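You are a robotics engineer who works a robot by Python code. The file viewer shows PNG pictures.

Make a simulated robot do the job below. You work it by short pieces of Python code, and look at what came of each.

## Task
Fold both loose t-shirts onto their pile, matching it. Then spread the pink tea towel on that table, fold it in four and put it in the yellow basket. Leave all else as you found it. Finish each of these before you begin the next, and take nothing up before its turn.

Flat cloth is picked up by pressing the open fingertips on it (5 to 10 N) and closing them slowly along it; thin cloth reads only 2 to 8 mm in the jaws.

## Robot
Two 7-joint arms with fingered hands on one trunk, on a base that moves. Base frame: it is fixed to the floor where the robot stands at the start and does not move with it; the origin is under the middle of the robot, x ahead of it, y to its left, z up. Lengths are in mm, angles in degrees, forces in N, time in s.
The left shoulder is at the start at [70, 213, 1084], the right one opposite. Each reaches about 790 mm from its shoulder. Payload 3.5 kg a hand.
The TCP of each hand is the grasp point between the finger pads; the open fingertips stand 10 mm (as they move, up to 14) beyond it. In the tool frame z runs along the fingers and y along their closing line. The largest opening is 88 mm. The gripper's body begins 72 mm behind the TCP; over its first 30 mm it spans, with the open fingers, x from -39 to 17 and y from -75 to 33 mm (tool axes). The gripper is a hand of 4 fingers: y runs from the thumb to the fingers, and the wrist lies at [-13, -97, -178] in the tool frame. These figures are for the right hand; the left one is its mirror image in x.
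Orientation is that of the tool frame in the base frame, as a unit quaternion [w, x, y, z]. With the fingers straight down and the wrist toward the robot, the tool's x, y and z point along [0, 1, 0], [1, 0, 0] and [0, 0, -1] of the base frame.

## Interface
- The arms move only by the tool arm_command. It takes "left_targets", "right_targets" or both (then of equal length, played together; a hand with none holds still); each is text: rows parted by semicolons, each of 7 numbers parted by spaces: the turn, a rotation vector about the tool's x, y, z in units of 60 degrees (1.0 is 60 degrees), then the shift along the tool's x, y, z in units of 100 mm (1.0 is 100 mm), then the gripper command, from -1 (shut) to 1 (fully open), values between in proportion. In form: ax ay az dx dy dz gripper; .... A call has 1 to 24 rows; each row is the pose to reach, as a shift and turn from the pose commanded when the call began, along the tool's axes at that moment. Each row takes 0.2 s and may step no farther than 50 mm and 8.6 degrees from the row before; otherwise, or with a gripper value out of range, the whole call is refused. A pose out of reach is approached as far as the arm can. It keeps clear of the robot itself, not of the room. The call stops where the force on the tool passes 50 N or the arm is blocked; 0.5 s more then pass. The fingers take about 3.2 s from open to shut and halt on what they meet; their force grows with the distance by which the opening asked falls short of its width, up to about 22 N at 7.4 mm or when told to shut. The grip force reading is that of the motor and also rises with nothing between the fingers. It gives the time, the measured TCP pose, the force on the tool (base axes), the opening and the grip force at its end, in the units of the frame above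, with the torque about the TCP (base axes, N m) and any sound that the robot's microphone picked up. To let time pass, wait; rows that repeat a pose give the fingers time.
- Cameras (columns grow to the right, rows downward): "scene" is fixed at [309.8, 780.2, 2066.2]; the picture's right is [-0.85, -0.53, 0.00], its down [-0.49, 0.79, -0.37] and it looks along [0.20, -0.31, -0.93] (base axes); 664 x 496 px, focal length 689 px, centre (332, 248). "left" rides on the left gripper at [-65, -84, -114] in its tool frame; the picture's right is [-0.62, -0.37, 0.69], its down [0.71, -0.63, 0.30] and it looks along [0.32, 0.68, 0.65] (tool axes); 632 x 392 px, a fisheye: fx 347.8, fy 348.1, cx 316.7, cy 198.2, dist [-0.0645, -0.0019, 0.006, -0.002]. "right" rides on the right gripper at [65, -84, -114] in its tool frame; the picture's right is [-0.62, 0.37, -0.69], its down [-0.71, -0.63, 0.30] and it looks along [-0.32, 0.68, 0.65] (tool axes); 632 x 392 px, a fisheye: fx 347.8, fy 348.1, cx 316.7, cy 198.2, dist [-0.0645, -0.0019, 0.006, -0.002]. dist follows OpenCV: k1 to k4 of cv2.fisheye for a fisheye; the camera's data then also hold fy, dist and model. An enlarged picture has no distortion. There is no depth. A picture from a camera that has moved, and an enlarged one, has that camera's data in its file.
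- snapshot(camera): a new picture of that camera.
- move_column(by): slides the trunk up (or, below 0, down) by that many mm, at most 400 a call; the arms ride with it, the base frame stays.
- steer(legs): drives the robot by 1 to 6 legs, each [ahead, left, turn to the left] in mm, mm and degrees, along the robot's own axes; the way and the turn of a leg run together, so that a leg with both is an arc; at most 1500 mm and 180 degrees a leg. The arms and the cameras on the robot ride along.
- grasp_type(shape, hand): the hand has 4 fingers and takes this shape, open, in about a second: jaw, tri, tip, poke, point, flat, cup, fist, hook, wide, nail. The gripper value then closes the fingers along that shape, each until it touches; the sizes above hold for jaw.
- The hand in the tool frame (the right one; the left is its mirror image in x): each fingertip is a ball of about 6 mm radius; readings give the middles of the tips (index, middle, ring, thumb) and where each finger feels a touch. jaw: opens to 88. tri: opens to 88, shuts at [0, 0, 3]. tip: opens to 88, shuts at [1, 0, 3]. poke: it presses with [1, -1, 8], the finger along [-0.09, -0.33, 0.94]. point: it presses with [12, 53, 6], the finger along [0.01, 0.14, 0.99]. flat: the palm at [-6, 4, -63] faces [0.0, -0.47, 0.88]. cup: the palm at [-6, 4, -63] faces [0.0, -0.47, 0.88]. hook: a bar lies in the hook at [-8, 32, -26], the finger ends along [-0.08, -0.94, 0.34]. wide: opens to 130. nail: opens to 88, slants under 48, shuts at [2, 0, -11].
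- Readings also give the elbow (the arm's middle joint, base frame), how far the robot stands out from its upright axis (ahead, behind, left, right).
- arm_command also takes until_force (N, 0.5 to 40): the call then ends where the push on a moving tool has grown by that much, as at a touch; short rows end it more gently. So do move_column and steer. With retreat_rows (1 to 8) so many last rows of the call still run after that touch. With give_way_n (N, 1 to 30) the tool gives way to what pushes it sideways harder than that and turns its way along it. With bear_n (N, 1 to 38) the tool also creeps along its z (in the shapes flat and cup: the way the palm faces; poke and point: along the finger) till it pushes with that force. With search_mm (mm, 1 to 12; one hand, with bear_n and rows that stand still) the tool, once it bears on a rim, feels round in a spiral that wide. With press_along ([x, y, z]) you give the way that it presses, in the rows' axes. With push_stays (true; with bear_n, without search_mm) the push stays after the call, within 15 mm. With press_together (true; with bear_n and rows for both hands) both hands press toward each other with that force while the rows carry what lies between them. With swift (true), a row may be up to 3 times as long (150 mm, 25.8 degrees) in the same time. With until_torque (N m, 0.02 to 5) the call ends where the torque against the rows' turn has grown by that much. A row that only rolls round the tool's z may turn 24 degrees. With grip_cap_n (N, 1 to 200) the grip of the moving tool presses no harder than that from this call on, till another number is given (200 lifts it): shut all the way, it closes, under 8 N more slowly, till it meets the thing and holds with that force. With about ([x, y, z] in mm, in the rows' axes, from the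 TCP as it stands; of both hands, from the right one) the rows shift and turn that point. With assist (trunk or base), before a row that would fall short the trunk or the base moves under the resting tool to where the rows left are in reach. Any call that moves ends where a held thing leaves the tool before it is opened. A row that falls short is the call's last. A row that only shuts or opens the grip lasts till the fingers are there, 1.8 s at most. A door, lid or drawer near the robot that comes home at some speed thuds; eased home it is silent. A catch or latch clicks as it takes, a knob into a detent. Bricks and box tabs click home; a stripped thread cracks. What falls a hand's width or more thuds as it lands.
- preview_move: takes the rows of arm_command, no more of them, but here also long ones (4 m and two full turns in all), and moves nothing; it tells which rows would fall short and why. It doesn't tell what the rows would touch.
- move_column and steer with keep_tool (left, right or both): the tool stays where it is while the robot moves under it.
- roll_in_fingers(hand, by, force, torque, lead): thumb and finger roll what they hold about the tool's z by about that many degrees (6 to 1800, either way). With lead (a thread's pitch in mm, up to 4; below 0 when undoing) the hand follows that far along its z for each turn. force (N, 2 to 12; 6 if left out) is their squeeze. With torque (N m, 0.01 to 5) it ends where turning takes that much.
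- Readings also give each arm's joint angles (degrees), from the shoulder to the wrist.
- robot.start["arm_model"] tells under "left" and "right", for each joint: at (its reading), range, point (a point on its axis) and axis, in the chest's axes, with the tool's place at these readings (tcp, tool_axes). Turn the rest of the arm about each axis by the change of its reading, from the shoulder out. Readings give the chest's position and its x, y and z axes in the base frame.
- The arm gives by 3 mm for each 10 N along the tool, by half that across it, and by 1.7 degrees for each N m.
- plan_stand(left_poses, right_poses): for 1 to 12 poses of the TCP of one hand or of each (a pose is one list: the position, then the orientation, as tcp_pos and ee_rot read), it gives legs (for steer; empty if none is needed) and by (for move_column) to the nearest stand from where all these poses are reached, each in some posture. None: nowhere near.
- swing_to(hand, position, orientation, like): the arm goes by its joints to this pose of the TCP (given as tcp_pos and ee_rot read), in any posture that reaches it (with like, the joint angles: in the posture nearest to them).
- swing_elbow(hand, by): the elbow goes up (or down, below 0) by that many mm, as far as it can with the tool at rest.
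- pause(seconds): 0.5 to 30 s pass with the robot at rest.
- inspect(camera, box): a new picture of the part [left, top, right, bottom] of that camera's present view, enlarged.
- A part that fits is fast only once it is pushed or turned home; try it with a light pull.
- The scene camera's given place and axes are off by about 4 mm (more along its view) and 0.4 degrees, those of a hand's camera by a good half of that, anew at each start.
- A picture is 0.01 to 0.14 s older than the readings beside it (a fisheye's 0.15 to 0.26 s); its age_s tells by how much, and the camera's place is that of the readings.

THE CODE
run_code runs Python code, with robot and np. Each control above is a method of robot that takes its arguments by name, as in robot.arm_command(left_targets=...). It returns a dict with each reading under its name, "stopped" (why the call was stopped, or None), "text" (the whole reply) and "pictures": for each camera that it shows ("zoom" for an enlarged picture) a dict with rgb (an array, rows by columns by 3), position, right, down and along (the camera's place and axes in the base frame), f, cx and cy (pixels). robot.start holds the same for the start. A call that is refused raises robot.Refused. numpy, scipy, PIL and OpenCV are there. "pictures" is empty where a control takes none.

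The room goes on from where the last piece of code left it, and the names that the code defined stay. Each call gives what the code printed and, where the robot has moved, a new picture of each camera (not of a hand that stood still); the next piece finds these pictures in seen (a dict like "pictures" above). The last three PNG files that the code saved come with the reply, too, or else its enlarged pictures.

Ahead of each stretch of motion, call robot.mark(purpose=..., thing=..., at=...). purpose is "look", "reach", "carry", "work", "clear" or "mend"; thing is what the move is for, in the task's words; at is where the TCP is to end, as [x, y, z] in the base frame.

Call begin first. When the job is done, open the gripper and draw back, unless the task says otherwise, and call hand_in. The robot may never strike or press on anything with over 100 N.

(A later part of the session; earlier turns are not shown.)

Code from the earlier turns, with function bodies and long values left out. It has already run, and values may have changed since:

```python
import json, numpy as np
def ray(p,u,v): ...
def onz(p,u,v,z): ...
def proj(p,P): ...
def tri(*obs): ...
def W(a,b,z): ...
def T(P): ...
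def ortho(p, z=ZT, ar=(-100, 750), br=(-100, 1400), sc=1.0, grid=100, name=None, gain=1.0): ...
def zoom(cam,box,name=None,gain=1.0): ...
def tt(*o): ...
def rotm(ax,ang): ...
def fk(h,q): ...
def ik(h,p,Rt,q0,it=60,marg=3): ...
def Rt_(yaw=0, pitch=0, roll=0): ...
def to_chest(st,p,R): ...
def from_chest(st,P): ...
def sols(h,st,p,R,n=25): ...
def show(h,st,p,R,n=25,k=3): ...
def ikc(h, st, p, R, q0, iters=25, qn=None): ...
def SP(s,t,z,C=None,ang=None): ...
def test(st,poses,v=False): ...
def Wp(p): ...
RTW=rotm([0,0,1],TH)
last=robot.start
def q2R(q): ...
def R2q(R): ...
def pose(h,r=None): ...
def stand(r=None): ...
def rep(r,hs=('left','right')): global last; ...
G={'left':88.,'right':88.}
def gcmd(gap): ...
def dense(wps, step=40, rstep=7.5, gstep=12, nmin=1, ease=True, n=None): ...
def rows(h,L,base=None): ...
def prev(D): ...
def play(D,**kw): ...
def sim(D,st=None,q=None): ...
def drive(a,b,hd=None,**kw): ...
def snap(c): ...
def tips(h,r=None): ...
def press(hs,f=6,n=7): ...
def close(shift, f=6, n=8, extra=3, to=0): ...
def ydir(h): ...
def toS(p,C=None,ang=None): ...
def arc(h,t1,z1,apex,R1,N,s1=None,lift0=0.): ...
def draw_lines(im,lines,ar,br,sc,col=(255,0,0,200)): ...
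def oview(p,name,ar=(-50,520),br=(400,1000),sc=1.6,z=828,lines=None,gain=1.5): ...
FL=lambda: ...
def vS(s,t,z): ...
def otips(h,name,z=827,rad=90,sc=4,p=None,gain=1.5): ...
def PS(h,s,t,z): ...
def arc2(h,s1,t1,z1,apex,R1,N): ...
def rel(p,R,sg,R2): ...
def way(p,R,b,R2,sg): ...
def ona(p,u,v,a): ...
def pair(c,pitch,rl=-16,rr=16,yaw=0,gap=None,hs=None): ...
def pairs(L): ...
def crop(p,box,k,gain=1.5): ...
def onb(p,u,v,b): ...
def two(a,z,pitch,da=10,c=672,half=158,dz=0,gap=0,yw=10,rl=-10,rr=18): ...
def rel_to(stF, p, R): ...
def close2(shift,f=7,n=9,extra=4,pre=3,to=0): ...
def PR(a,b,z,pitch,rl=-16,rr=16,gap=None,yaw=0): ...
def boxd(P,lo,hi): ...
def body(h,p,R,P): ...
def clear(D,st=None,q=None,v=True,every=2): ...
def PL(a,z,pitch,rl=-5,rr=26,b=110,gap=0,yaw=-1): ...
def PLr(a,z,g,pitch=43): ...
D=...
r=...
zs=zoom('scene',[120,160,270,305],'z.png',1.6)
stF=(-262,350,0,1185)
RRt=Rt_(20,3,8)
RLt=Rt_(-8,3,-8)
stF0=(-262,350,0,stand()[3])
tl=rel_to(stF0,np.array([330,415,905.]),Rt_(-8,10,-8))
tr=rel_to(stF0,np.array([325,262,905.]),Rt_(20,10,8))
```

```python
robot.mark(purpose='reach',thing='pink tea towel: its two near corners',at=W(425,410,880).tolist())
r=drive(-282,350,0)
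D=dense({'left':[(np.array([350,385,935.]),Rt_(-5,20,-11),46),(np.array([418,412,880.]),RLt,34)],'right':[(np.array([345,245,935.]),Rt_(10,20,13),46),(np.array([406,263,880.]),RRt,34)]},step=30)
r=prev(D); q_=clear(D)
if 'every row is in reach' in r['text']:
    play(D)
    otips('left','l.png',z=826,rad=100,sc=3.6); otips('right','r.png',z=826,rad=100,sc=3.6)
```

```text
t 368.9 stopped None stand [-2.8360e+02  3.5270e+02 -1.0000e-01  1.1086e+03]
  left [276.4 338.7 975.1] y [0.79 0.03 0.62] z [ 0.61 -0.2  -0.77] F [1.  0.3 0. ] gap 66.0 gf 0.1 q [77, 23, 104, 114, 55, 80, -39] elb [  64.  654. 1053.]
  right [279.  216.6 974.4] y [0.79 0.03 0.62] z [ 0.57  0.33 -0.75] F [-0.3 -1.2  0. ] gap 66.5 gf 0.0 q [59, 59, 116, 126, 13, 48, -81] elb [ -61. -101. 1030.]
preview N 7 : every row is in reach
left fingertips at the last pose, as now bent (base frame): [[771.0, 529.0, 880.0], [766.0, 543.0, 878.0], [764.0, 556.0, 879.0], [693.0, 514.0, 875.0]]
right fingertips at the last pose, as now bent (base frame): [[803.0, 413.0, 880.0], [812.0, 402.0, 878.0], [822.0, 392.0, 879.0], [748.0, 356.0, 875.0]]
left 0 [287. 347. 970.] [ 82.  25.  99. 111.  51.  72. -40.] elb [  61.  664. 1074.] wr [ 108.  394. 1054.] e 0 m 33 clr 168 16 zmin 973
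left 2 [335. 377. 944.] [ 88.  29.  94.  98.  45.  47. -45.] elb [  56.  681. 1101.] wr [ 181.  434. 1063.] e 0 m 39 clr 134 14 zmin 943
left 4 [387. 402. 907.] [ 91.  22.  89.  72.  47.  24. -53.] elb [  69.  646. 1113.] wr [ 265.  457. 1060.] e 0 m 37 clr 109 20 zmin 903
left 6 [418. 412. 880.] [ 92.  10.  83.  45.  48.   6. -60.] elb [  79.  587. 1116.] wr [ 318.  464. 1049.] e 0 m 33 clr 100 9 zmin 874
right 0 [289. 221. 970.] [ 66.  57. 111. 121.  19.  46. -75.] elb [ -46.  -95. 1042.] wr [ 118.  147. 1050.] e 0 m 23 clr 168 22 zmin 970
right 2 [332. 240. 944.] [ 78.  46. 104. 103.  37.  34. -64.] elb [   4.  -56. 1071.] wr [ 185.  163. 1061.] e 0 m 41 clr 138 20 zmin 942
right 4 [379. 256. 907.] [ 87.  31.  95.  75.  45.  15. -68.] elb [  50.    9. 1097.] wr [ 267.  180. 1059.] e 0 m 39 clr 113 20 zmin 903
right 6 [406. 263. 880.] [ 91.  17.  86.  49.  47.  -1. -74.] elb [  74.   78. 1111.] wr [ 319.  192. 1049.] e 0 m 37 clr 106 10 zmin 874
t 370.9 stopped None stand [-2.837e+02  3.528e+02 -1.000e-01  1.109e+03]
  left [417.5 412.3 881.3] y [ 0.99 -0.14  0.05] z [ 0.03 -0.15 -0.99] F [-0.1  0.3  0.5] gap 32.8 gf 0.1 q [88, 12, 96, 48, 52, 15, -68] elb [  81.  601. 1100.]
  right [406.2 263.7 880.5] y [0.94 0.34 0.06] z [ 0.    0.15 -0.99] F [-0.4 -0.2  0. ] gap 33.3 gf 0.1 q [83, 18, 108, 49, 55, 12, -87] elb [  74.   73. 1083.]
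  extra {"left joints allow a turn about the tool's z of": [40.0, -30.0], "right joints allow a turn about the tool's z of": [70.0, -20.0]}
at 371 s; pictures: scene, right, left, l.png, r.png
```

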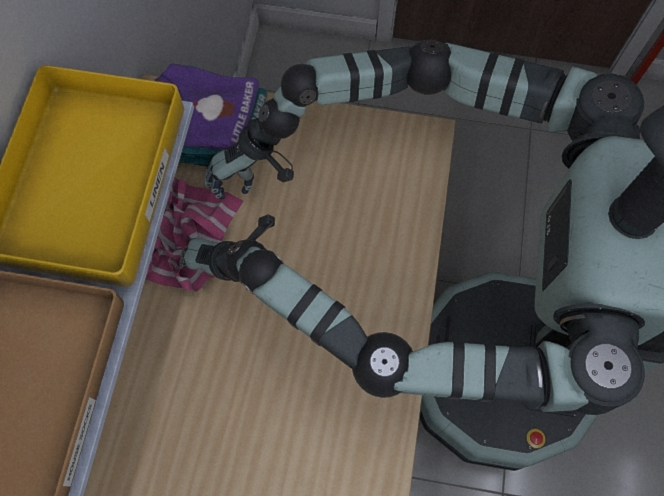

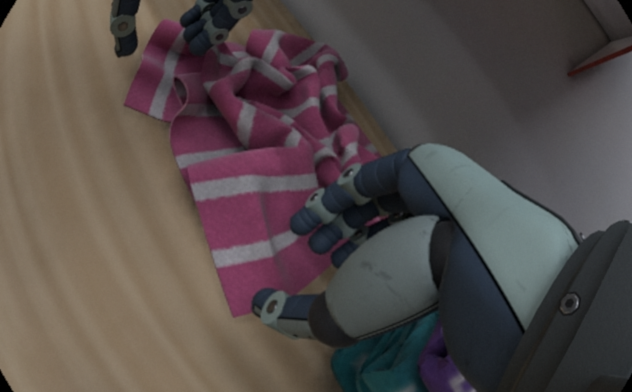

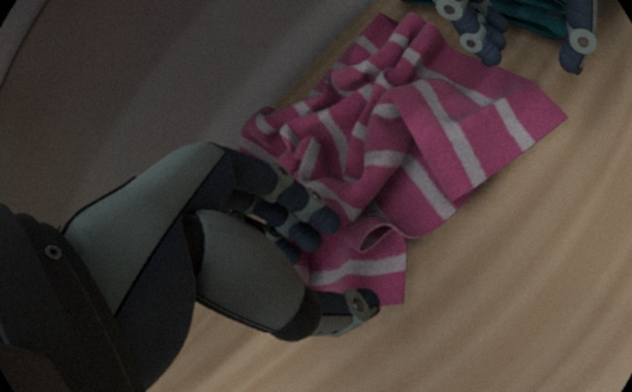

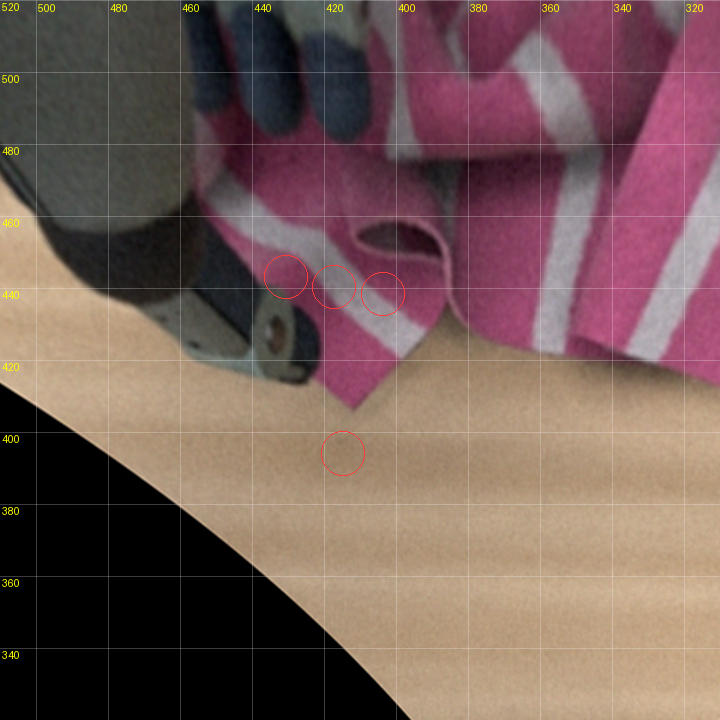

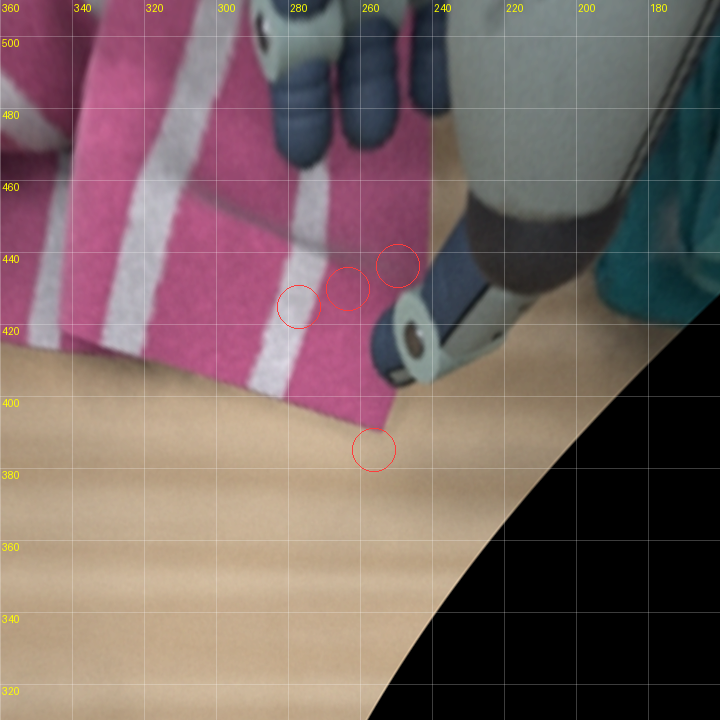

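```python
RLt=Rt_(7,3,-8)
gl=np.array([436,416,838.]); gr=np.array([422,270,837.])
D=dense({'left':[(gl+[-3,0,18],RLt,32),(gl,RLt,32)],'right':[(gr+[-3,0,18],RRt,32),(gr,RRt,32)]},step=18)
r=prev(D)
if 'every row is in reach' in r['text']:
    robot.mark(purpose='reach',thing='pink tea towel: its two near corners',at=W(*gl).tolist())
    play(D)
    r=press(['left','right'],f=7,n=6)
    otips('left','l.png',z=826); otips('right','r.png',z=826)
    print(tips('left').round(),tips('right').round())
```

```text
preview N 4 : every row is in reach
left fingertips at the last pose, as now bent (base frame): [[769.0, 541.0, 836.0], [762.0, 553.0, 834.0], [756.0, 566.0, 835.0], [728.0, 523.0, 833.0]]
right fingertips at the last pose, as now bent (base frame): [[803.0, 413.0, 836.0], [812.0, 403.0, 834.0], [822.0, 393.0, 835.0], [774.0, 379.0, 834.0]]
t 372.9 stopped None stand [-2.837e+02  3.528e+02 -1.000e-01  1.109e+03]
  left [436.2 415.7 837.4] y [0.99 0.12 0.06] z [ 0.07 -0.13 -0.99] F [0.3 0.2 0.4] gap 32.0 gf 0.0 q [84, 4, 93, 35, 48, 23, -59] elb [  81.  557. 1080.]
  right [421.5 269.3 837.1] y [0.94 0.34 0.05] z [ 0.    0.14 -0.99] F [ 0.1 -0.1 -0.1] gap 32.6 gf 0.0 q [81, 12, 103, 36, 49, 7, -92] elb [  77.  106. 1071.]
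  extra {"left joints allow a turn about the tool's z of": [40.0, -30.0], "right joints allow a turn about the tool's z of": [60.0, -10.0]}
t 374.6 stopped None stand [-2.837e+02  3.528e+02 -1.000e-01  1.109e+03]
  left [435.7 415.6 835.8] y [0.99 0.12 0.06] z [ 0.07 -0.13 -0.99] F [0.8 1.4 6.8] gap 32.8 gf 0.0 q [84, 3, 93, 34, 47, 22, -60] elb [  81.  553. 1079.]
  right [420.9 270.6 832.8] y [0.94 0.34 0.05] z [ 0.    0.14 -0.99] F [ 0.  -1.3  8. ] gap 32.0 gf 0.1 q [81, 11, 102, 34, 48, 6, -93] elb [  77.  112. 1069.]
  extra {'left_mean force': [-0.28, 0.92, 5.24], 'right_mean force': [0.26, -0.91, 5.0], "left joints allow a turn about the tool's z of": [40.0, -30.0], "right joints allow a turn about the tool's z of": [60.0, -10.0]}
[[458. 413. 835.]
 [456. 426. 833.]
 [456. 440. 835.]
 [414. 413. 832.]] [[439. 284. 832.]
 [445. 270. 830.]
 [449. 256. 830.]
 [400. 264. 828.]]
at 375 s; pictures: scene, right, left, l.png, r.png
```

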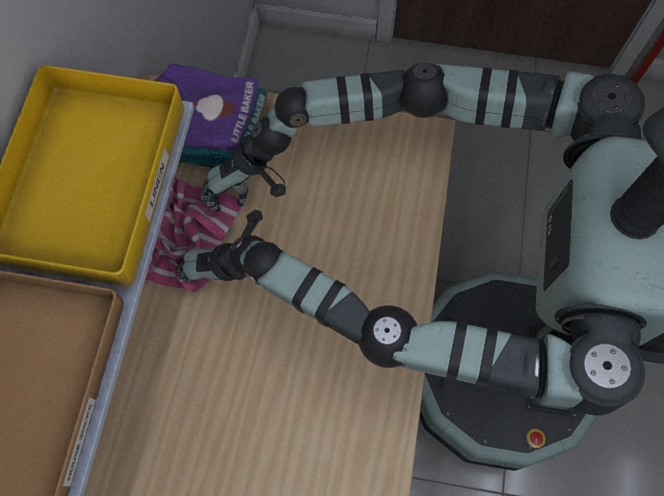

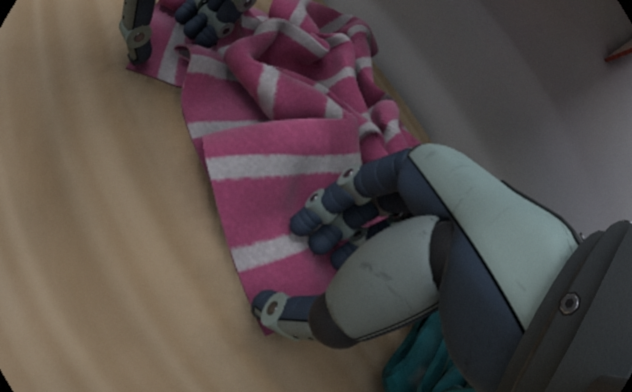

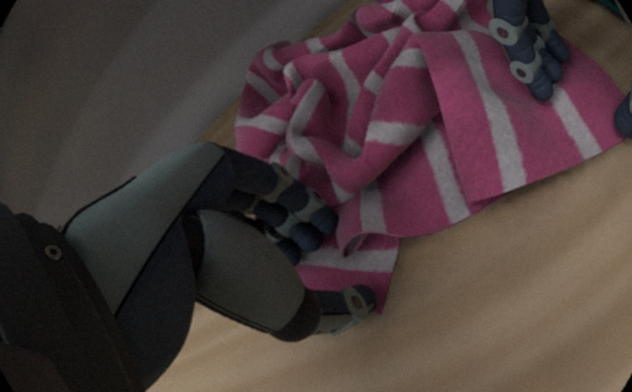

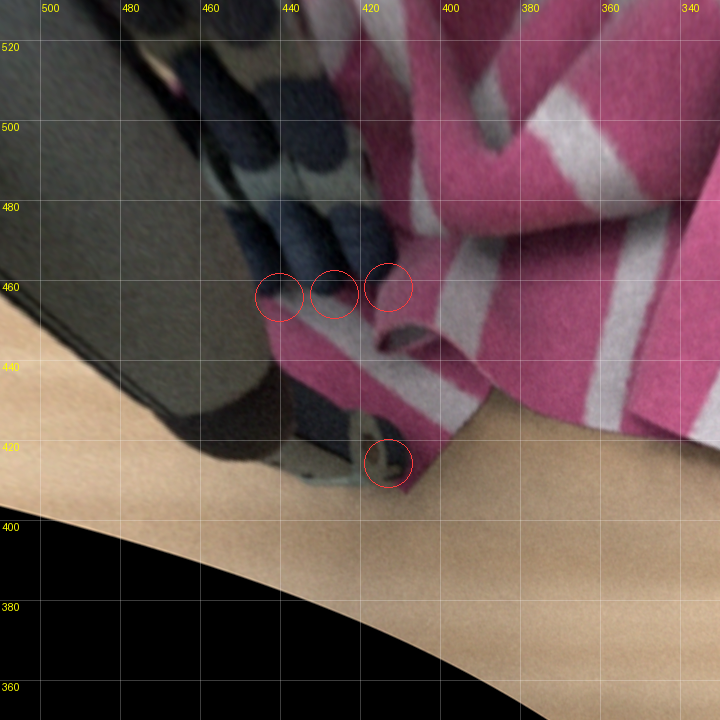

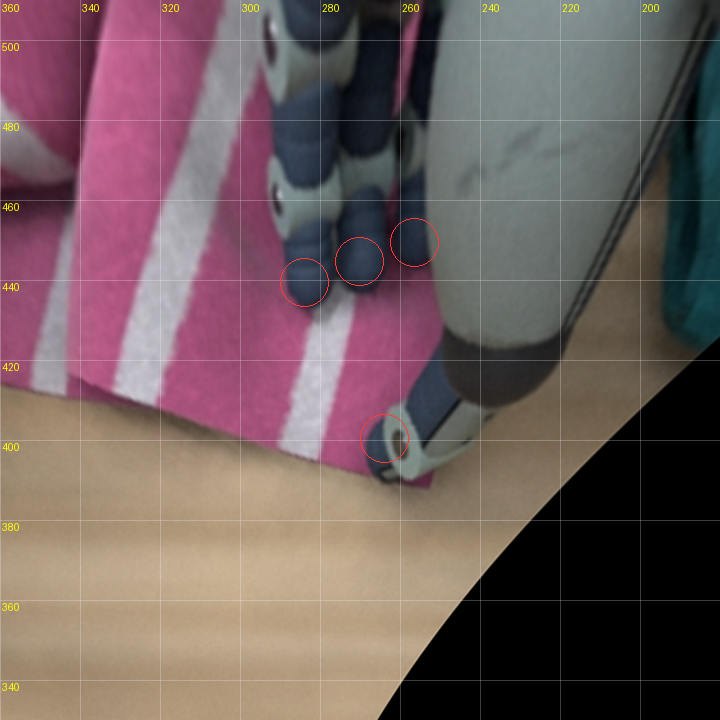

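```python
robot.mark(purpose='work',thing='pink tea towel: pinch the right corner',at=W(*(pose('right')[0]+6*ydir('right'))).tolist())
r=close({'right':6*ydir('right')},n=9,extra=4,f=7)
if r['right_grasp_force']>15:
    pR,RR=pose('right')
    D=dense({'right':[(pR+[-14,-6,20],RR,0),(np.array([352,215,866.]),Rt_(24,4,8),0)]},step=20)
    robot.mark(purpose='work',thing='pink tea towel: pull its near edge straight',at=W(352,215,866).tolist())
    r=play(D)
otips('left','l.png',z=826,rad=130,sc=2.8)
zs=zoom('scene',[130,140,330,310],'z.png',1.6)
```

```text
t 378.1 stopped stopped in row 8 (right hand): the held thing left the tool; the commanded pose is now the measured one stand [-2.8370e+02  3.5280e+02 -1.0000e-01  1.1087e+03]
  right [428.5 273.5 831.6] y [0.94 0.34 0.06] z [ 0.01  0.14 -0.99] F [0.1 0.1 2.1] gap 2.7 gf 13.4 q [82, 8, 101, 30, 47, 4, -94] elb [  79.  124. 1071.]
  extra {"right joints allow a turn about the tool's z of": [60.0, -10.0], 'stopped in row 8 (right hand)': 'the held thing left the tool; the commanded pose is now the measured one'}
at 378 s; pictures: scene, right, l.png, z.png
```

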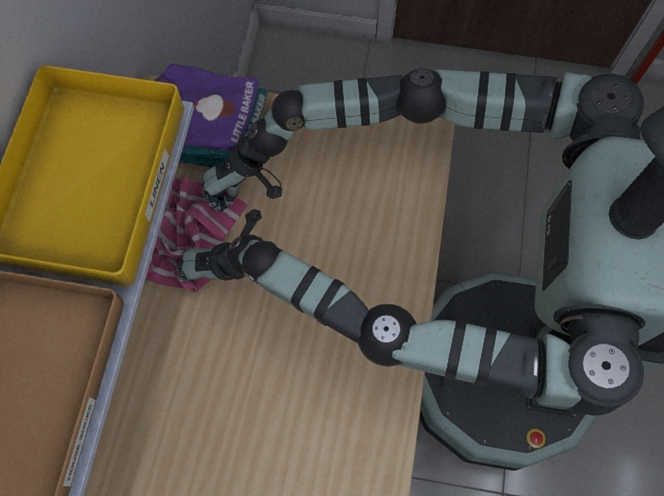

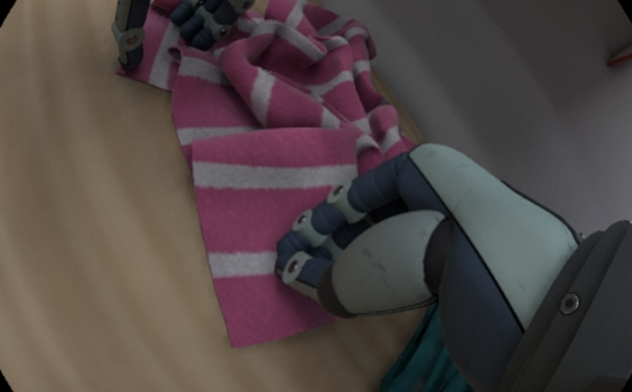

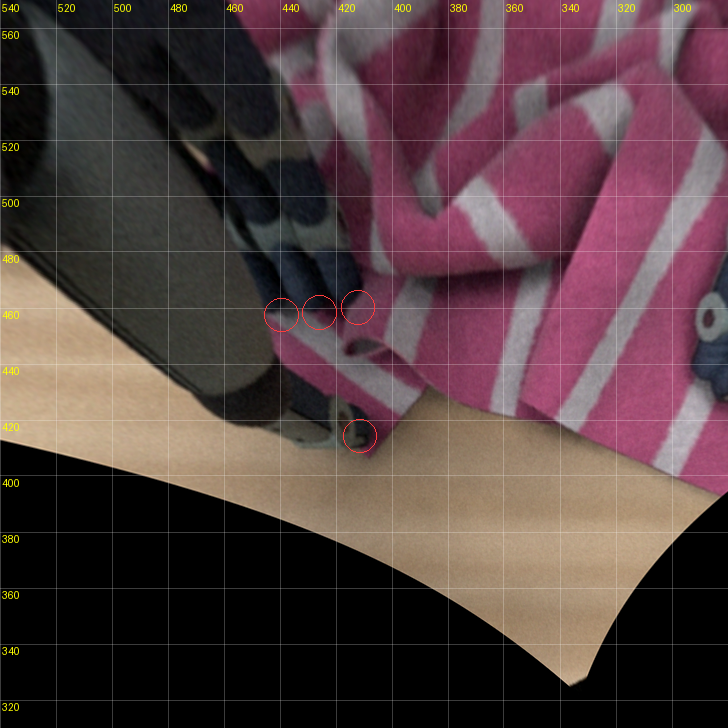

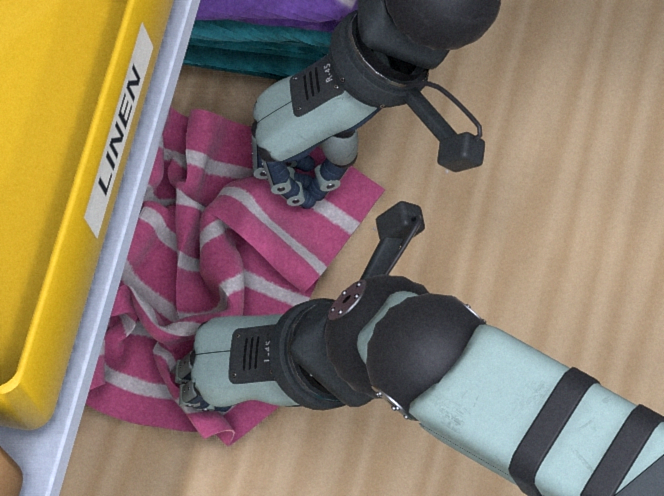

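```python
print(r['text'])
def share(h,r=None,t0=None):
    r=r or last; p,R=pose(h,r); F=RTW.T@np.array(r.get(h+'_mean force_',r[h+'_wrist_force'])); M=RTW.T@np.array(r[h+'_ft_torque'])
    if t0 is not None: M=M-t0
    # centre of pressure relative to the TCP, in the table plane
    c=np.array([-M[1],M[0],0])/F[2]*1000
    return F.round(1),M.round(3),'along y',round(c@ydir(h),1),'along x',round(c@R[:,0],1)
print(share('left'),share('right'))
zoom('right',[200,180,380,360],'r.png',1.6)
```

```text
time: 378.1
left_tcp_pos: [749.1, 534.7, 836.6]
left_ee_rot: [0.073, 0.503, 0.861, -0.01]
left_wrist_force: [0.3, 0.9, 2.7]
left_ft_torque: [-0.08, 0.1, -0.04]
left_finger_gap: 32.6
left_grasp_force: 0.2
left_shape: jaw
left_fingertips: [[-5.2, 21.8, 3.2], [8.7, 21.7, 3.1], [21.9, 22.6, -0.5], [-0.1, -24.0, 3.3]]
left_joint angles: [84.2, 2.9, 92.8, 32.8, 47.5, 21.6, -60.2]
left_elbow: [368.1, 524.1, 1080.1]
right_tcp_pos: [794.6, 400.4, 831.6]
right_ee_rot: [-0.048, 0.4, 0.914, 0.053]
right_wrist_force: [0.1, 0.1, 2.1]
right_ft_torque: [0.03, -0.05, 0.01]
right_finger_gap: 2.7
right_grasp_force: 13.4
right_shape: jaw
right_fingertips: [[5.1, 5.9, 2.6], [-9.4, 7.7, 1.4], [-23.2, 5.1, 0.6], [0.3, -1.5, 1.0]]
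right_joint angles: [81.6, 8.3, 101.4, 29.7, 46.9, 3.9, -93.9]
right_elbow: [528.9, 128.9, 1071.1]
right joints allow a turn about the tool's z of: [60.0, -10.0]
trunk travel left (down, up): [-672.0, 168.0]
robot x, y, heading: [106.1, 201.7, 22.4]
stands out: [770.0, 260.0, 270.0, 290.0]
chest position: [109.8, 203.2, 1108.7]
chest axes: [[0.9252, 0.3796, -0.0039], [-0.3796, 0.9252, 0.0002], [0.0037, 0.0013, 1.0]]
stopped in row 8 (right hand): the held thing left the tool; the commanded pose is now the measured one
(array([0.6, 0.7, 2.7]), array([-0.036,  0.123, -0.04 ]), 'along y', np.float64(-46.8), 'along x', np.float64(-7.7)) (array([0.1, 0.1, 2.1]), array([ 0.009, -0.058,  0.01 ]), 'along y', np.float64(27.2), 'along x', np.float64(-5.7))
at 378 s; pictures: r.png
```

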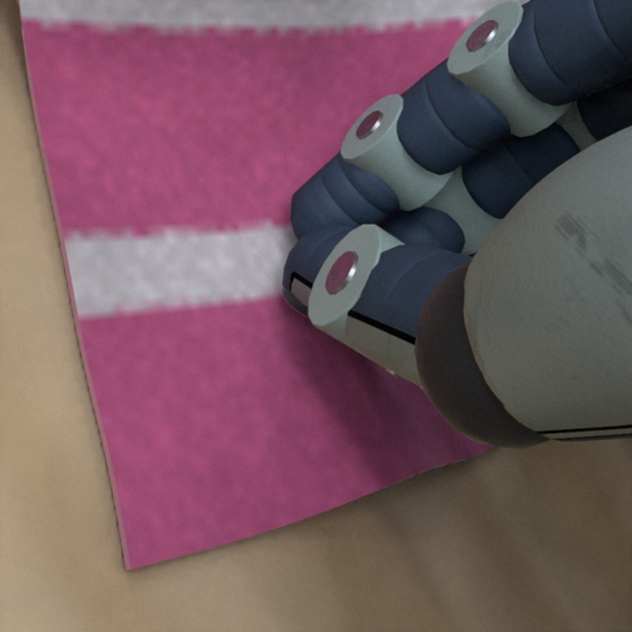

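```python
pR,RR=pose('right'); pL,RL=pose('left'); G['right']=0.
D=dense({'right':[(pR+[-2,-1,0],RR,0),(np.array([382,254,pR[2]]),RR,0),(np.array([335,222,pR[2]]),RR,0)]},step=14)
D['right']=[(pR,RR,0)]*2+D['right']; D['left']=[(pL,RL,33)]*len(D['right'])
robot.mark(purpose='work',thing='pink tea towel: pull its near edge straight',at=W(335,222,832).tolist())
r=play(D,bear_n=4.5)
otips('left','l.png',z=826,rad=130,sc=2.8); otips('right','r.png',z=826,rad=130,sc=2.8)
zs=zoom('scene',[130,140,330,310],'z.png',1.6)
print(share('left'),share('right'))
```

```text
t 381.5 stopped None stand [-2.837e+02  3.528e+02 -1.000e-01  1.109e+03]
  right [334.  222.9 831. ] y [0.94 0.34 0.06] z [ 0.01  0.14 -0.99] F [1.7 0.5 6.4] gap 0.0 gf 21.9 q [74, 37, 105, 81, 50, 19, -78] elb [  30.  -16. 1047.]
  left [437.1 414.5 836.3] y [0.99 0.12 0.05] z [ 0.07 -0.13 -0.99] F [0.1 0.1 4.2] gap 32.8 gf 0.0 q [84, 3, 93, 33, 47, 22, -60] elb [  82.  551. 1080.]
  extra {"left joints allow a turn about the tool's z of": [40.0, -30.0], "right joints allow a turn about the tool's z of": [90.0, -70.0]}
(array([0.1, 0.1, 4.2]), array([-0.024,  0.151,  0.   ]), 'along y', np.float64(-36.3), 'along x', np.float64(-1.5)) (array([1.7, 0.5, 6.4]), array([-0.003, -0.085,  0.06 ]), 'along y', np.float64(12.4), 'along x', np.float64(-5.0))
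at 382 s; pictures: scene, right, l.png, r.png, z.png
```

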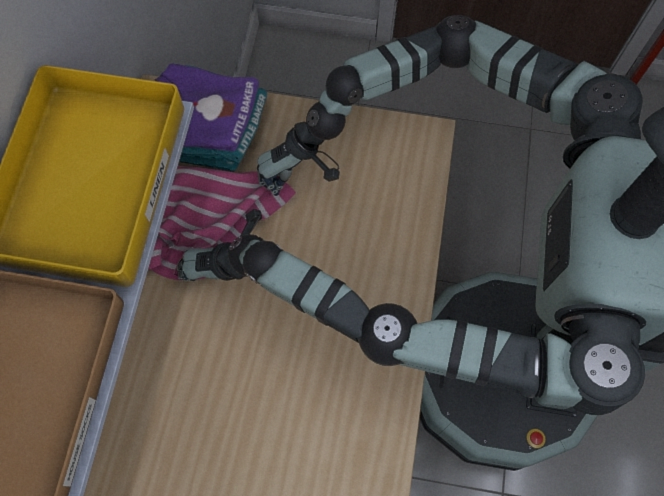

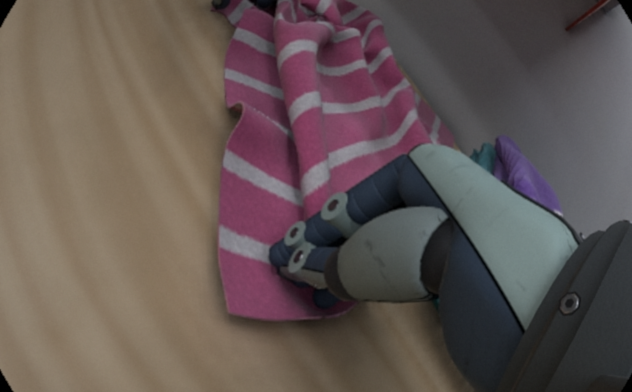

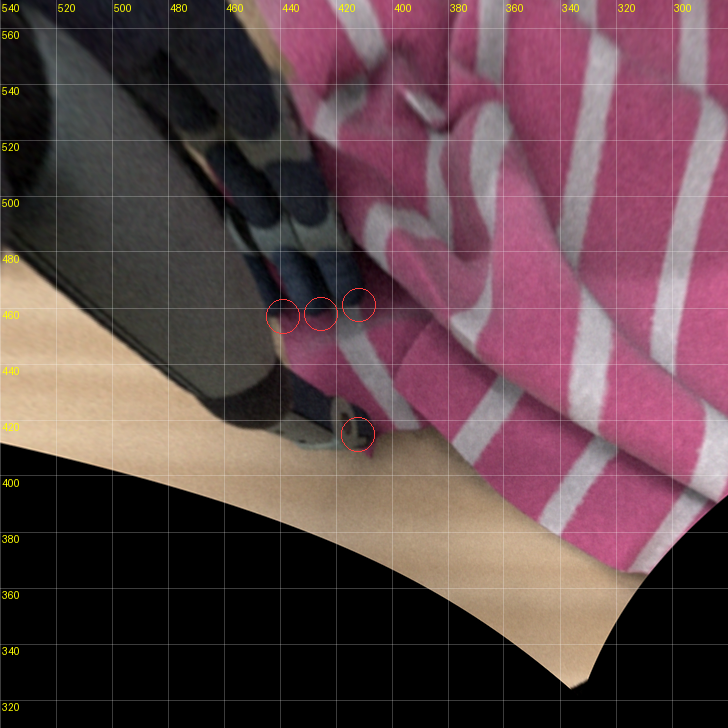

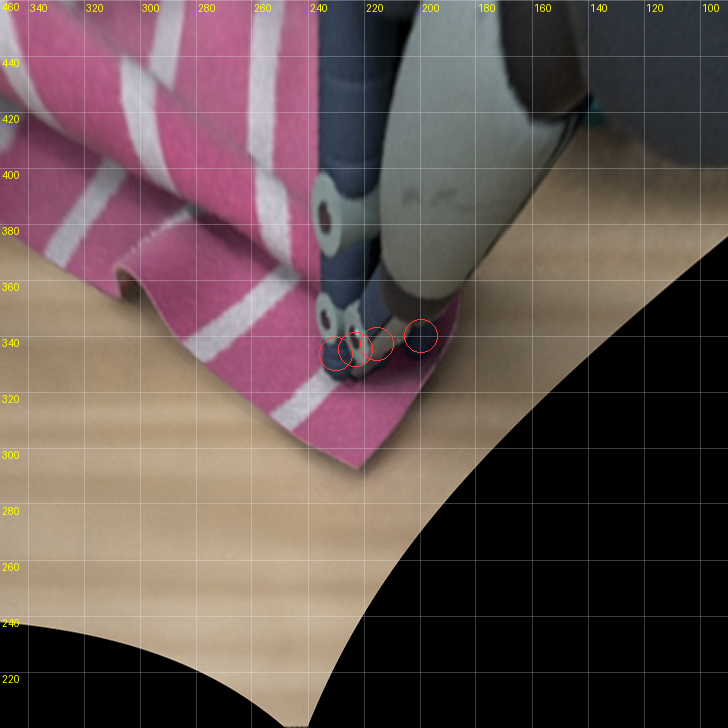

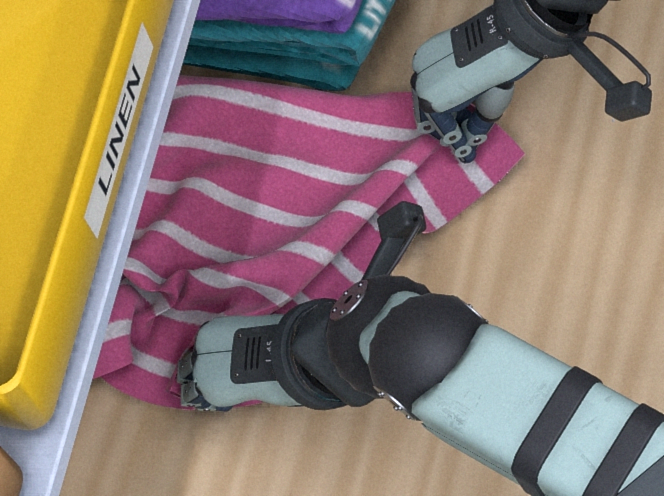

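```python
pR,RR=pose('right'); pL,RL=pose('left')
RRt=Rt_(15,2,8); RLt=Rt_(7,0.5,-8)
D=dense({'right':[(pR+[0,0,10],RR,16),(np.array([329,230,843.]),RRt,46),(np.array([329,230,837.]),RRt,46)],'left':[(pL,RL,33),(pL,RLt,33),(pL,RLt,33)]},step=10,gstep=8,ease=False)
robot.mark(purpose='mend',thing='pink tea towel: pinch the right corner again, wider',at=W(329,230,833).tolist())
r=play(D)
M0={'right':RTW.T@np.array(r['right_ft_torque']),'left':np.array([-0.03,0.07,0])}
print(M0)
r=press(['left','right'],f=9,n=6)
print(share('left',t0=M0['left']),share('right',t0=M0['right']))
otips('left','l.png',z=826); otips('right','r.png',z=826)
print(tips('left').round(),tips('right').round())
```

```text
t 384.1 stopped None stand [-2.8370e+02  3.5280e+02 -1.0000e-01  1.1089e+03]
  right [329.4 229.5 833.2] y [0.97 0.26 0.03] z [-0.01  0.14 -0.99] F [-0.2 -0.4 -0.2] gap 44.5 gf 0.1 q [75, 35, 105, 82, 54, 22, -70] elb [  35.   -9. 1051.]
  left [439.2 415.  836.8] y [0.99 0.12 0.02] z [ 0.03 -0.13 -0.99] F [-0.6  1.4  6.2] gap 32.8 gf 0.1 q [85, -3, 93, 20, 48, 16, -65] elb [  78.  523. 1085.]
  extra {"left joints allow a turn about the tool's z of": [40.0, 0.0], "right joints allow a turn about the tool's z of": [80.0, -80.0]}
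{'right': array([ 0.05545279, -0.02291262,  0.02      ]), 'left': array([-0.03,  0.07,  0.  ])}
t 385.8 stopped None stand [-2.8370e+02  3.5280e+02 -1.0000e-01  1.1089e+03]
  left [438.4 414.5 836.7] y [0.99 0.12 0.02] z [ 0.04 -0.13 -0.99] F [-1.   1.   8.7] gap 33.2 gf 0.1 q [85, -3, 93, 20, 48, 16, -65] elb [  79.  520. 1084.]
  right [330.1 229.8 831.4] y [0.97 0.26 0.03] z [-0.    0.14 -0.99] F [-0.5 -1.7  8.1] gap 46.1 gf 0.1 q [75, 35, 104, 81, 53, 22, -70] elb [  36.   -7. 1050.]
  extra {'left_mean force': [-1.1, 0.68, 8.15], 'right_mean force': [0.37, -1.22, 7.22], 'right_touch': [None, None, None, [-5.2, -32.7, 8.6]], "left joints allow a turn about the tool's z of": [40.0, 0.0], "right joints allow a turn about the tool's z of": [80.0, -80.0]}
(array([-1. ,  1. ,  8.7]), array([ 0.136, -0.179,  0.03 ]), 'along y', np.float64(22.3), 'along x', np.float64(13.0)) (array([-0.5, -1.7,  8.1]), array([-0.072,  0.062,  0.02 ]), 'along y', np.float64(-9.7), 'along x', np.float64(-6.5))
[[462. 412. 835.]
 [460. 426. 833.]
 [457. 439. 834.]
 [416. 412. 834.]] [[358. 242. 830.]
 [359. 228. 828.]
 [364. 215. 829.]
 [301. 222. 829.]]
at 386 s; pictures: scene, right, l.png, r.png
```

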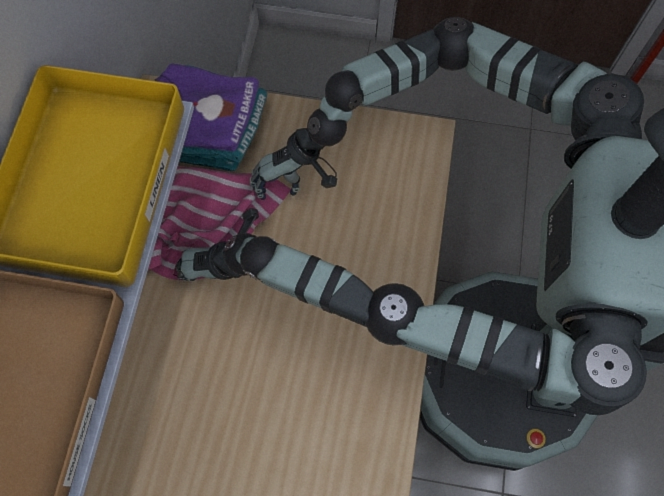

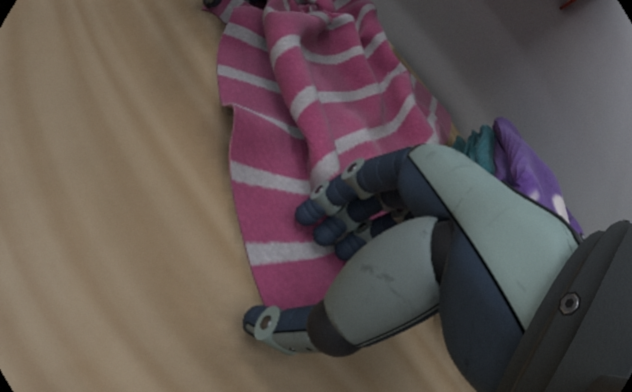

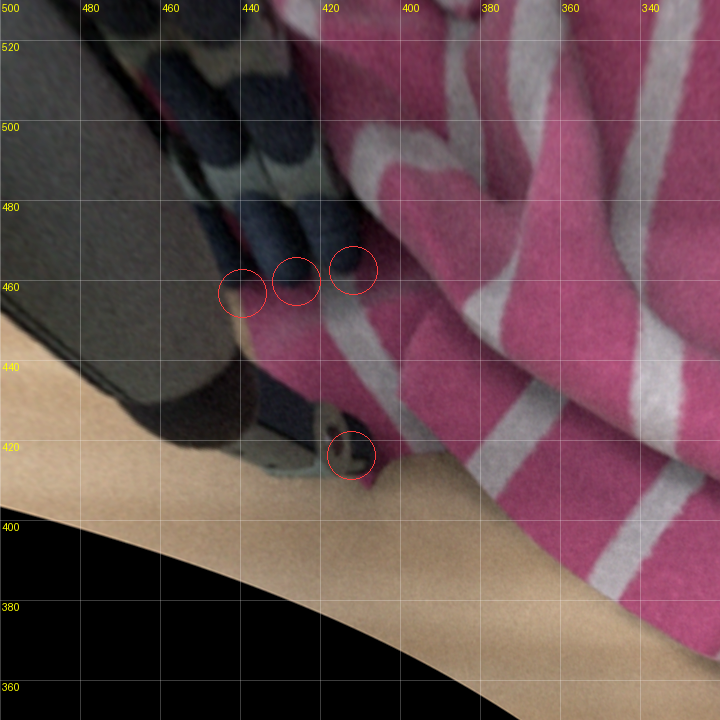

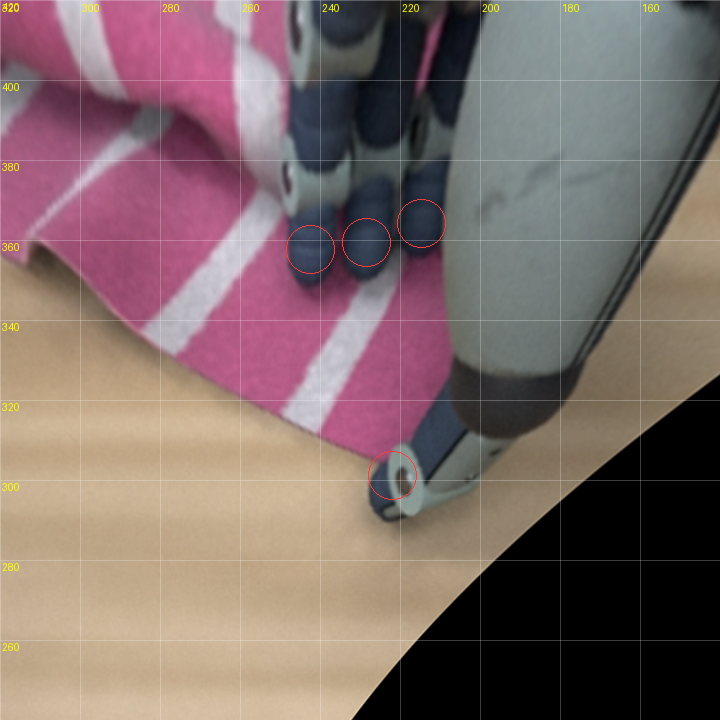

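```python
pR,RR=pose('right'); pL,RL=pose('left'); RLt=Rt_(7,2.2,-8); RRt=Rt_(15,2,8)
n=11
D={'left':[(pL,RLt,33)]*2+[(pL+3*ydir('left')*min(1,(i+1)/n),RLt,33*(1-min(1,(i+1)/n))) for i in range(n+3)],
   'right':[(pR,RRt,46)]*2+[(pR+6*ydir('right')*min(1,(i+1)/n),RRt,46*(1-min(1,(i+1)/n))) for i in range(n+3)]}
robot.mark(purpose='work',thing='pink tea towel: pinch both corners',at=W(*D['right'][-1][0]).tolist())
r=play(D,bear_n=9)
zoom('left',[250,150,450,350],'l.png',1.9); zoom('right',[190,150,390,350],'r.png',1.6)
```

```text
t 390.5 stopped None stand [-2.8370e+02  3.5280e+02 -1.0000e-01  1.1089e+03]
  left [441.6 414.8 835.3] y [0.99 0.12 0.04] z [ 0.06 -0.14 -0.99] F [1.2 0.2 9.5] gap 2.9 gf 22.1 q [84, -2, 92, 21, 47, 16, -64] elb [  78.  522. 1082.]
  right [337.5 232.5 830.2] y [0.96 0.26 0.04] z [ 0.01  0.15 -0.99] F [1.2 0.7 9.4] gap 6.6 gf 21.5 q [75, 34, 104, 80, 52, 22, -71] elb [  38.   -4. 1050.]
  extra {'left_mean force': [1.38, 1.05, 9.55], 'right_mean force': [0.98, 0.71, 9.61], "left joints allow a turn about the tool's z of": [40.0, 0.0], "right joints allow a turn about the tool's z of": [80.0, -80.0]}
at 391 s; pictures: scene, right, left, l.png, r.png
```

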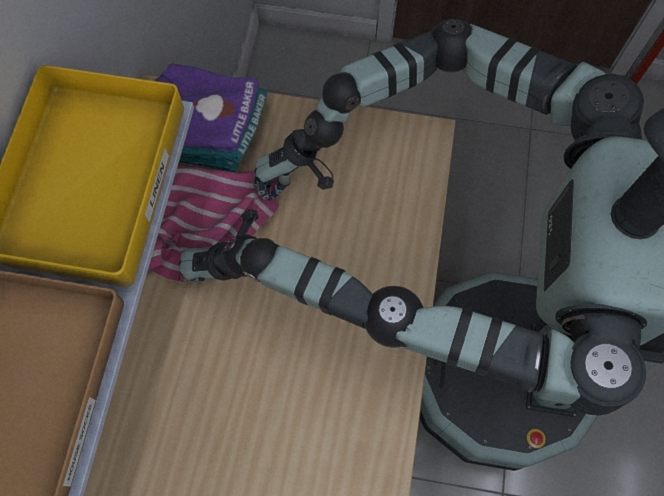

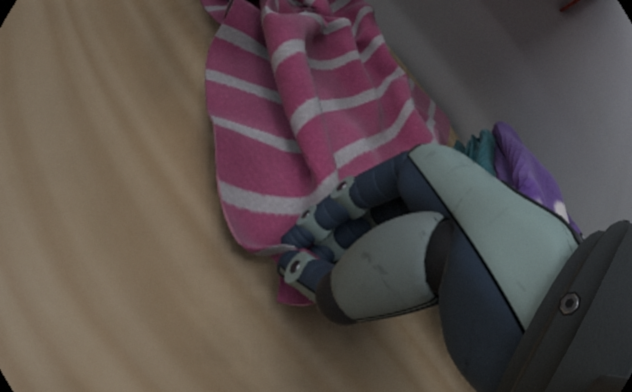

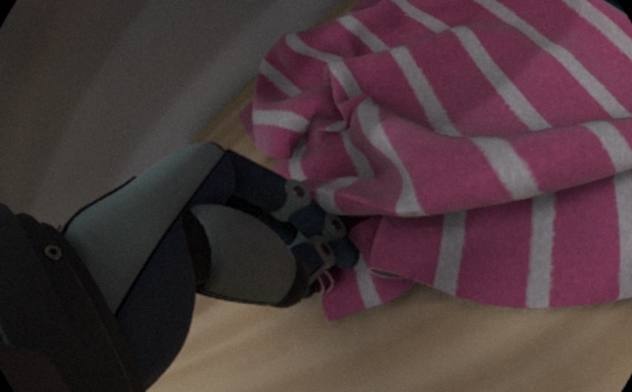

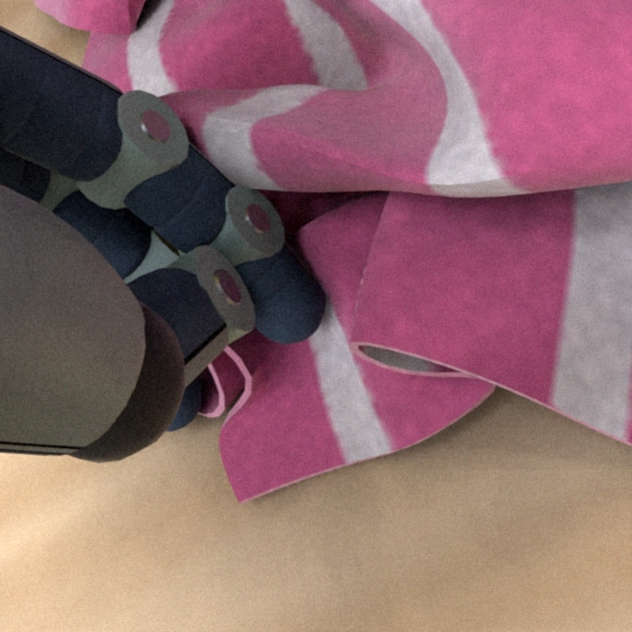

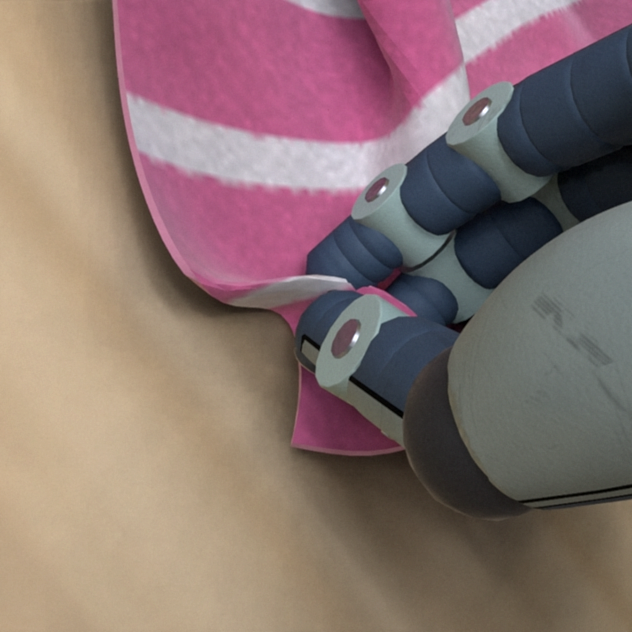

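```python
pR,RR=pose('right'); pL,RL=pose('left')
D=dense({'left':[(pL+[-6,3,22],RL,0),(np.array([385,445,915.]),Rt_(0,5,-8),0),(np.array([305,490,1020.]),Rt_(-8,12,-8),0),(np.array([255,508,1150.]),Rt_(-12,22,-8),0)],
         'right':[(pR+[-2,2,22],RR,0),(np.array([322,246,912.]),Rt_(14,5,8),0),(np.array([290,268,1020.]),Rt_(13,12,8),0),(np.array([255,278,1150.]),Rt_(12,22,8),0)]},step=30)
r=prev(D); q_=clear(D,every=4)
if 'every row is in reach' in r['text']:
    robot.mark(purpose='work',thing='pink tea towel: lift it by two corners to spread it',at=W(255,508,1150).tolist())
    r=play(D)
```

```text
preview N 13 : every row is in reach
left fingertips at the last pose, as now bent (base frame): [[544.0, 548.0, 1146.0], [552.0, 564.0, 1145.0], [545.0, 576.0, 1143.0], [552.0, 555.0, 1152.0]]
right fingertips at the last pose, as now bent (base frame): [[637.0, 351.0, 1145.0], [645.0, 337.0, 1143.0], [650.0, 323.0, 1142.0], [632.0, 339.0, 1144.0]]
left 0 [439. 416. 849.] [ 85.  -2.  94.  22.  48.  17. -65.] elb [  77.  526. 1088.] wr [ 331.  441. 1019.] e 0 m 20 clr 108 7 zmin 842
left 4 [362. 458. 942.] [ 99.  29.  86.  80.  56.  20. -43.] elb [  53.  681. 1152.] wr [ 247.  500. 1103.] e 0 m 28 clr 90 20 zmin 937
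left 8 [ 291.  496. 1048.] [122.  45.  75. 106.  54.  13. -36.] elb [ -20.  754. 1226.] wr [ 162.  554. 1193.] e 0 m 30 clr 114 16 zmin 1045
left 12 [ 255.  508. 1150.] [139.  51.  74. 112.  56.   5. -35.] elb [ -73.  775. 1261.] wr [ 111.  577. 1275.] e 0 m 28 clr 161 16 zmin 1150
right 0 [336. 234. 844.] [ 79.  34. 100.  79.  52.  20. -68.] elb [  40.   -4. 1065.] wr [ 245.  170. 1013.] e 0 m 32 clr 185 20 zmin 837
right 4 [314. 252. 940.] [ 99.  37.  86.  94.  54.  17. -48.] elb [  34.  -15. 1148.] wr [ 210.  188. 1101.] e 0 m 30 clr 128 14 zmin 935
right 8 [ 282.  271. 1048.] [122.  36.  76. 106.  54.  13. -30.] elb [   2.  -14. 1239.] wr [ 157.  204. 1193.] e 0 m 30 clr 120 16 zmin 1046
right 12 [ 255.  278. 1150.] [140.  36.  73. 110.  55.   8. -22.] elb [ -45.  -12. 1299.] wr [ 111.  209. 1275.] e 0 m 29 clr 161 16 zmin 1150
t 394.3 stopped None stand [-2.8370e+02  3.5280e+02 -1.0000e-01  1.1085e+03]
  left [ 257.   510.  1146.1] y [ 0.91 -0.19  0.37] z [ 0.33 -0.22 -0.92] F [0.6 0.4 0.2] gap 2.6 gf 21.4 q [120, 52, 100, 110, 71, 10, -39] elb [ -38.  780. 1216.]
  right [ 256.8  278.5 1143.5] y [0.91 0.2  0.37] z [ 0.32  0.21 -0.92] F [-0.1 -0.4 -0.3] gap 4.4 gf 10.2 q [124, 38, 95, 109, 70, 14, -27] elb [  -7.  -17. 1250.]
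  extra {"left joints allow a turn about the tool's z of": [230.0, -120.0], "right joints allow a turn about the tool's z of": [90.0, -220.0]}
at 394 s; pictures: scene, right, left
```

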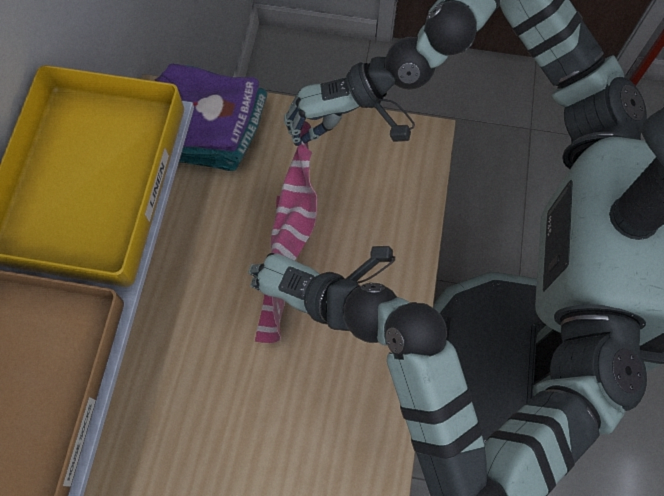

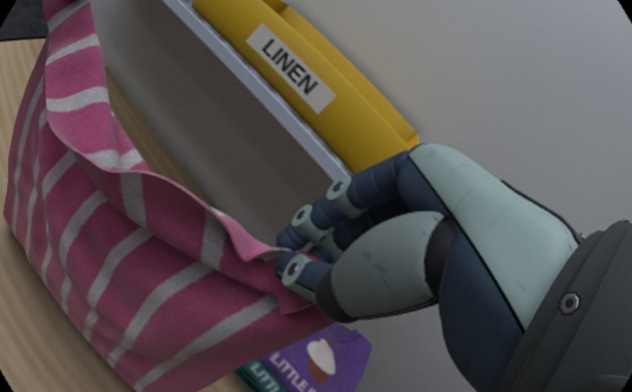

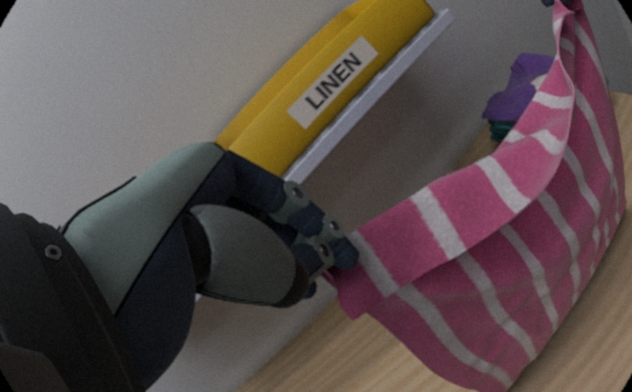

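```python
zs=zoom('scene',[190,110,390,360],'z.png',1.5)
zl=zoom('left',[400,120,632,392],'l.png',1.8); zr=zoom('right',[0,120,232,392],'r.png',1.8)
```

```text
at 395 s; pictures: z.png, l.png, r.png
```

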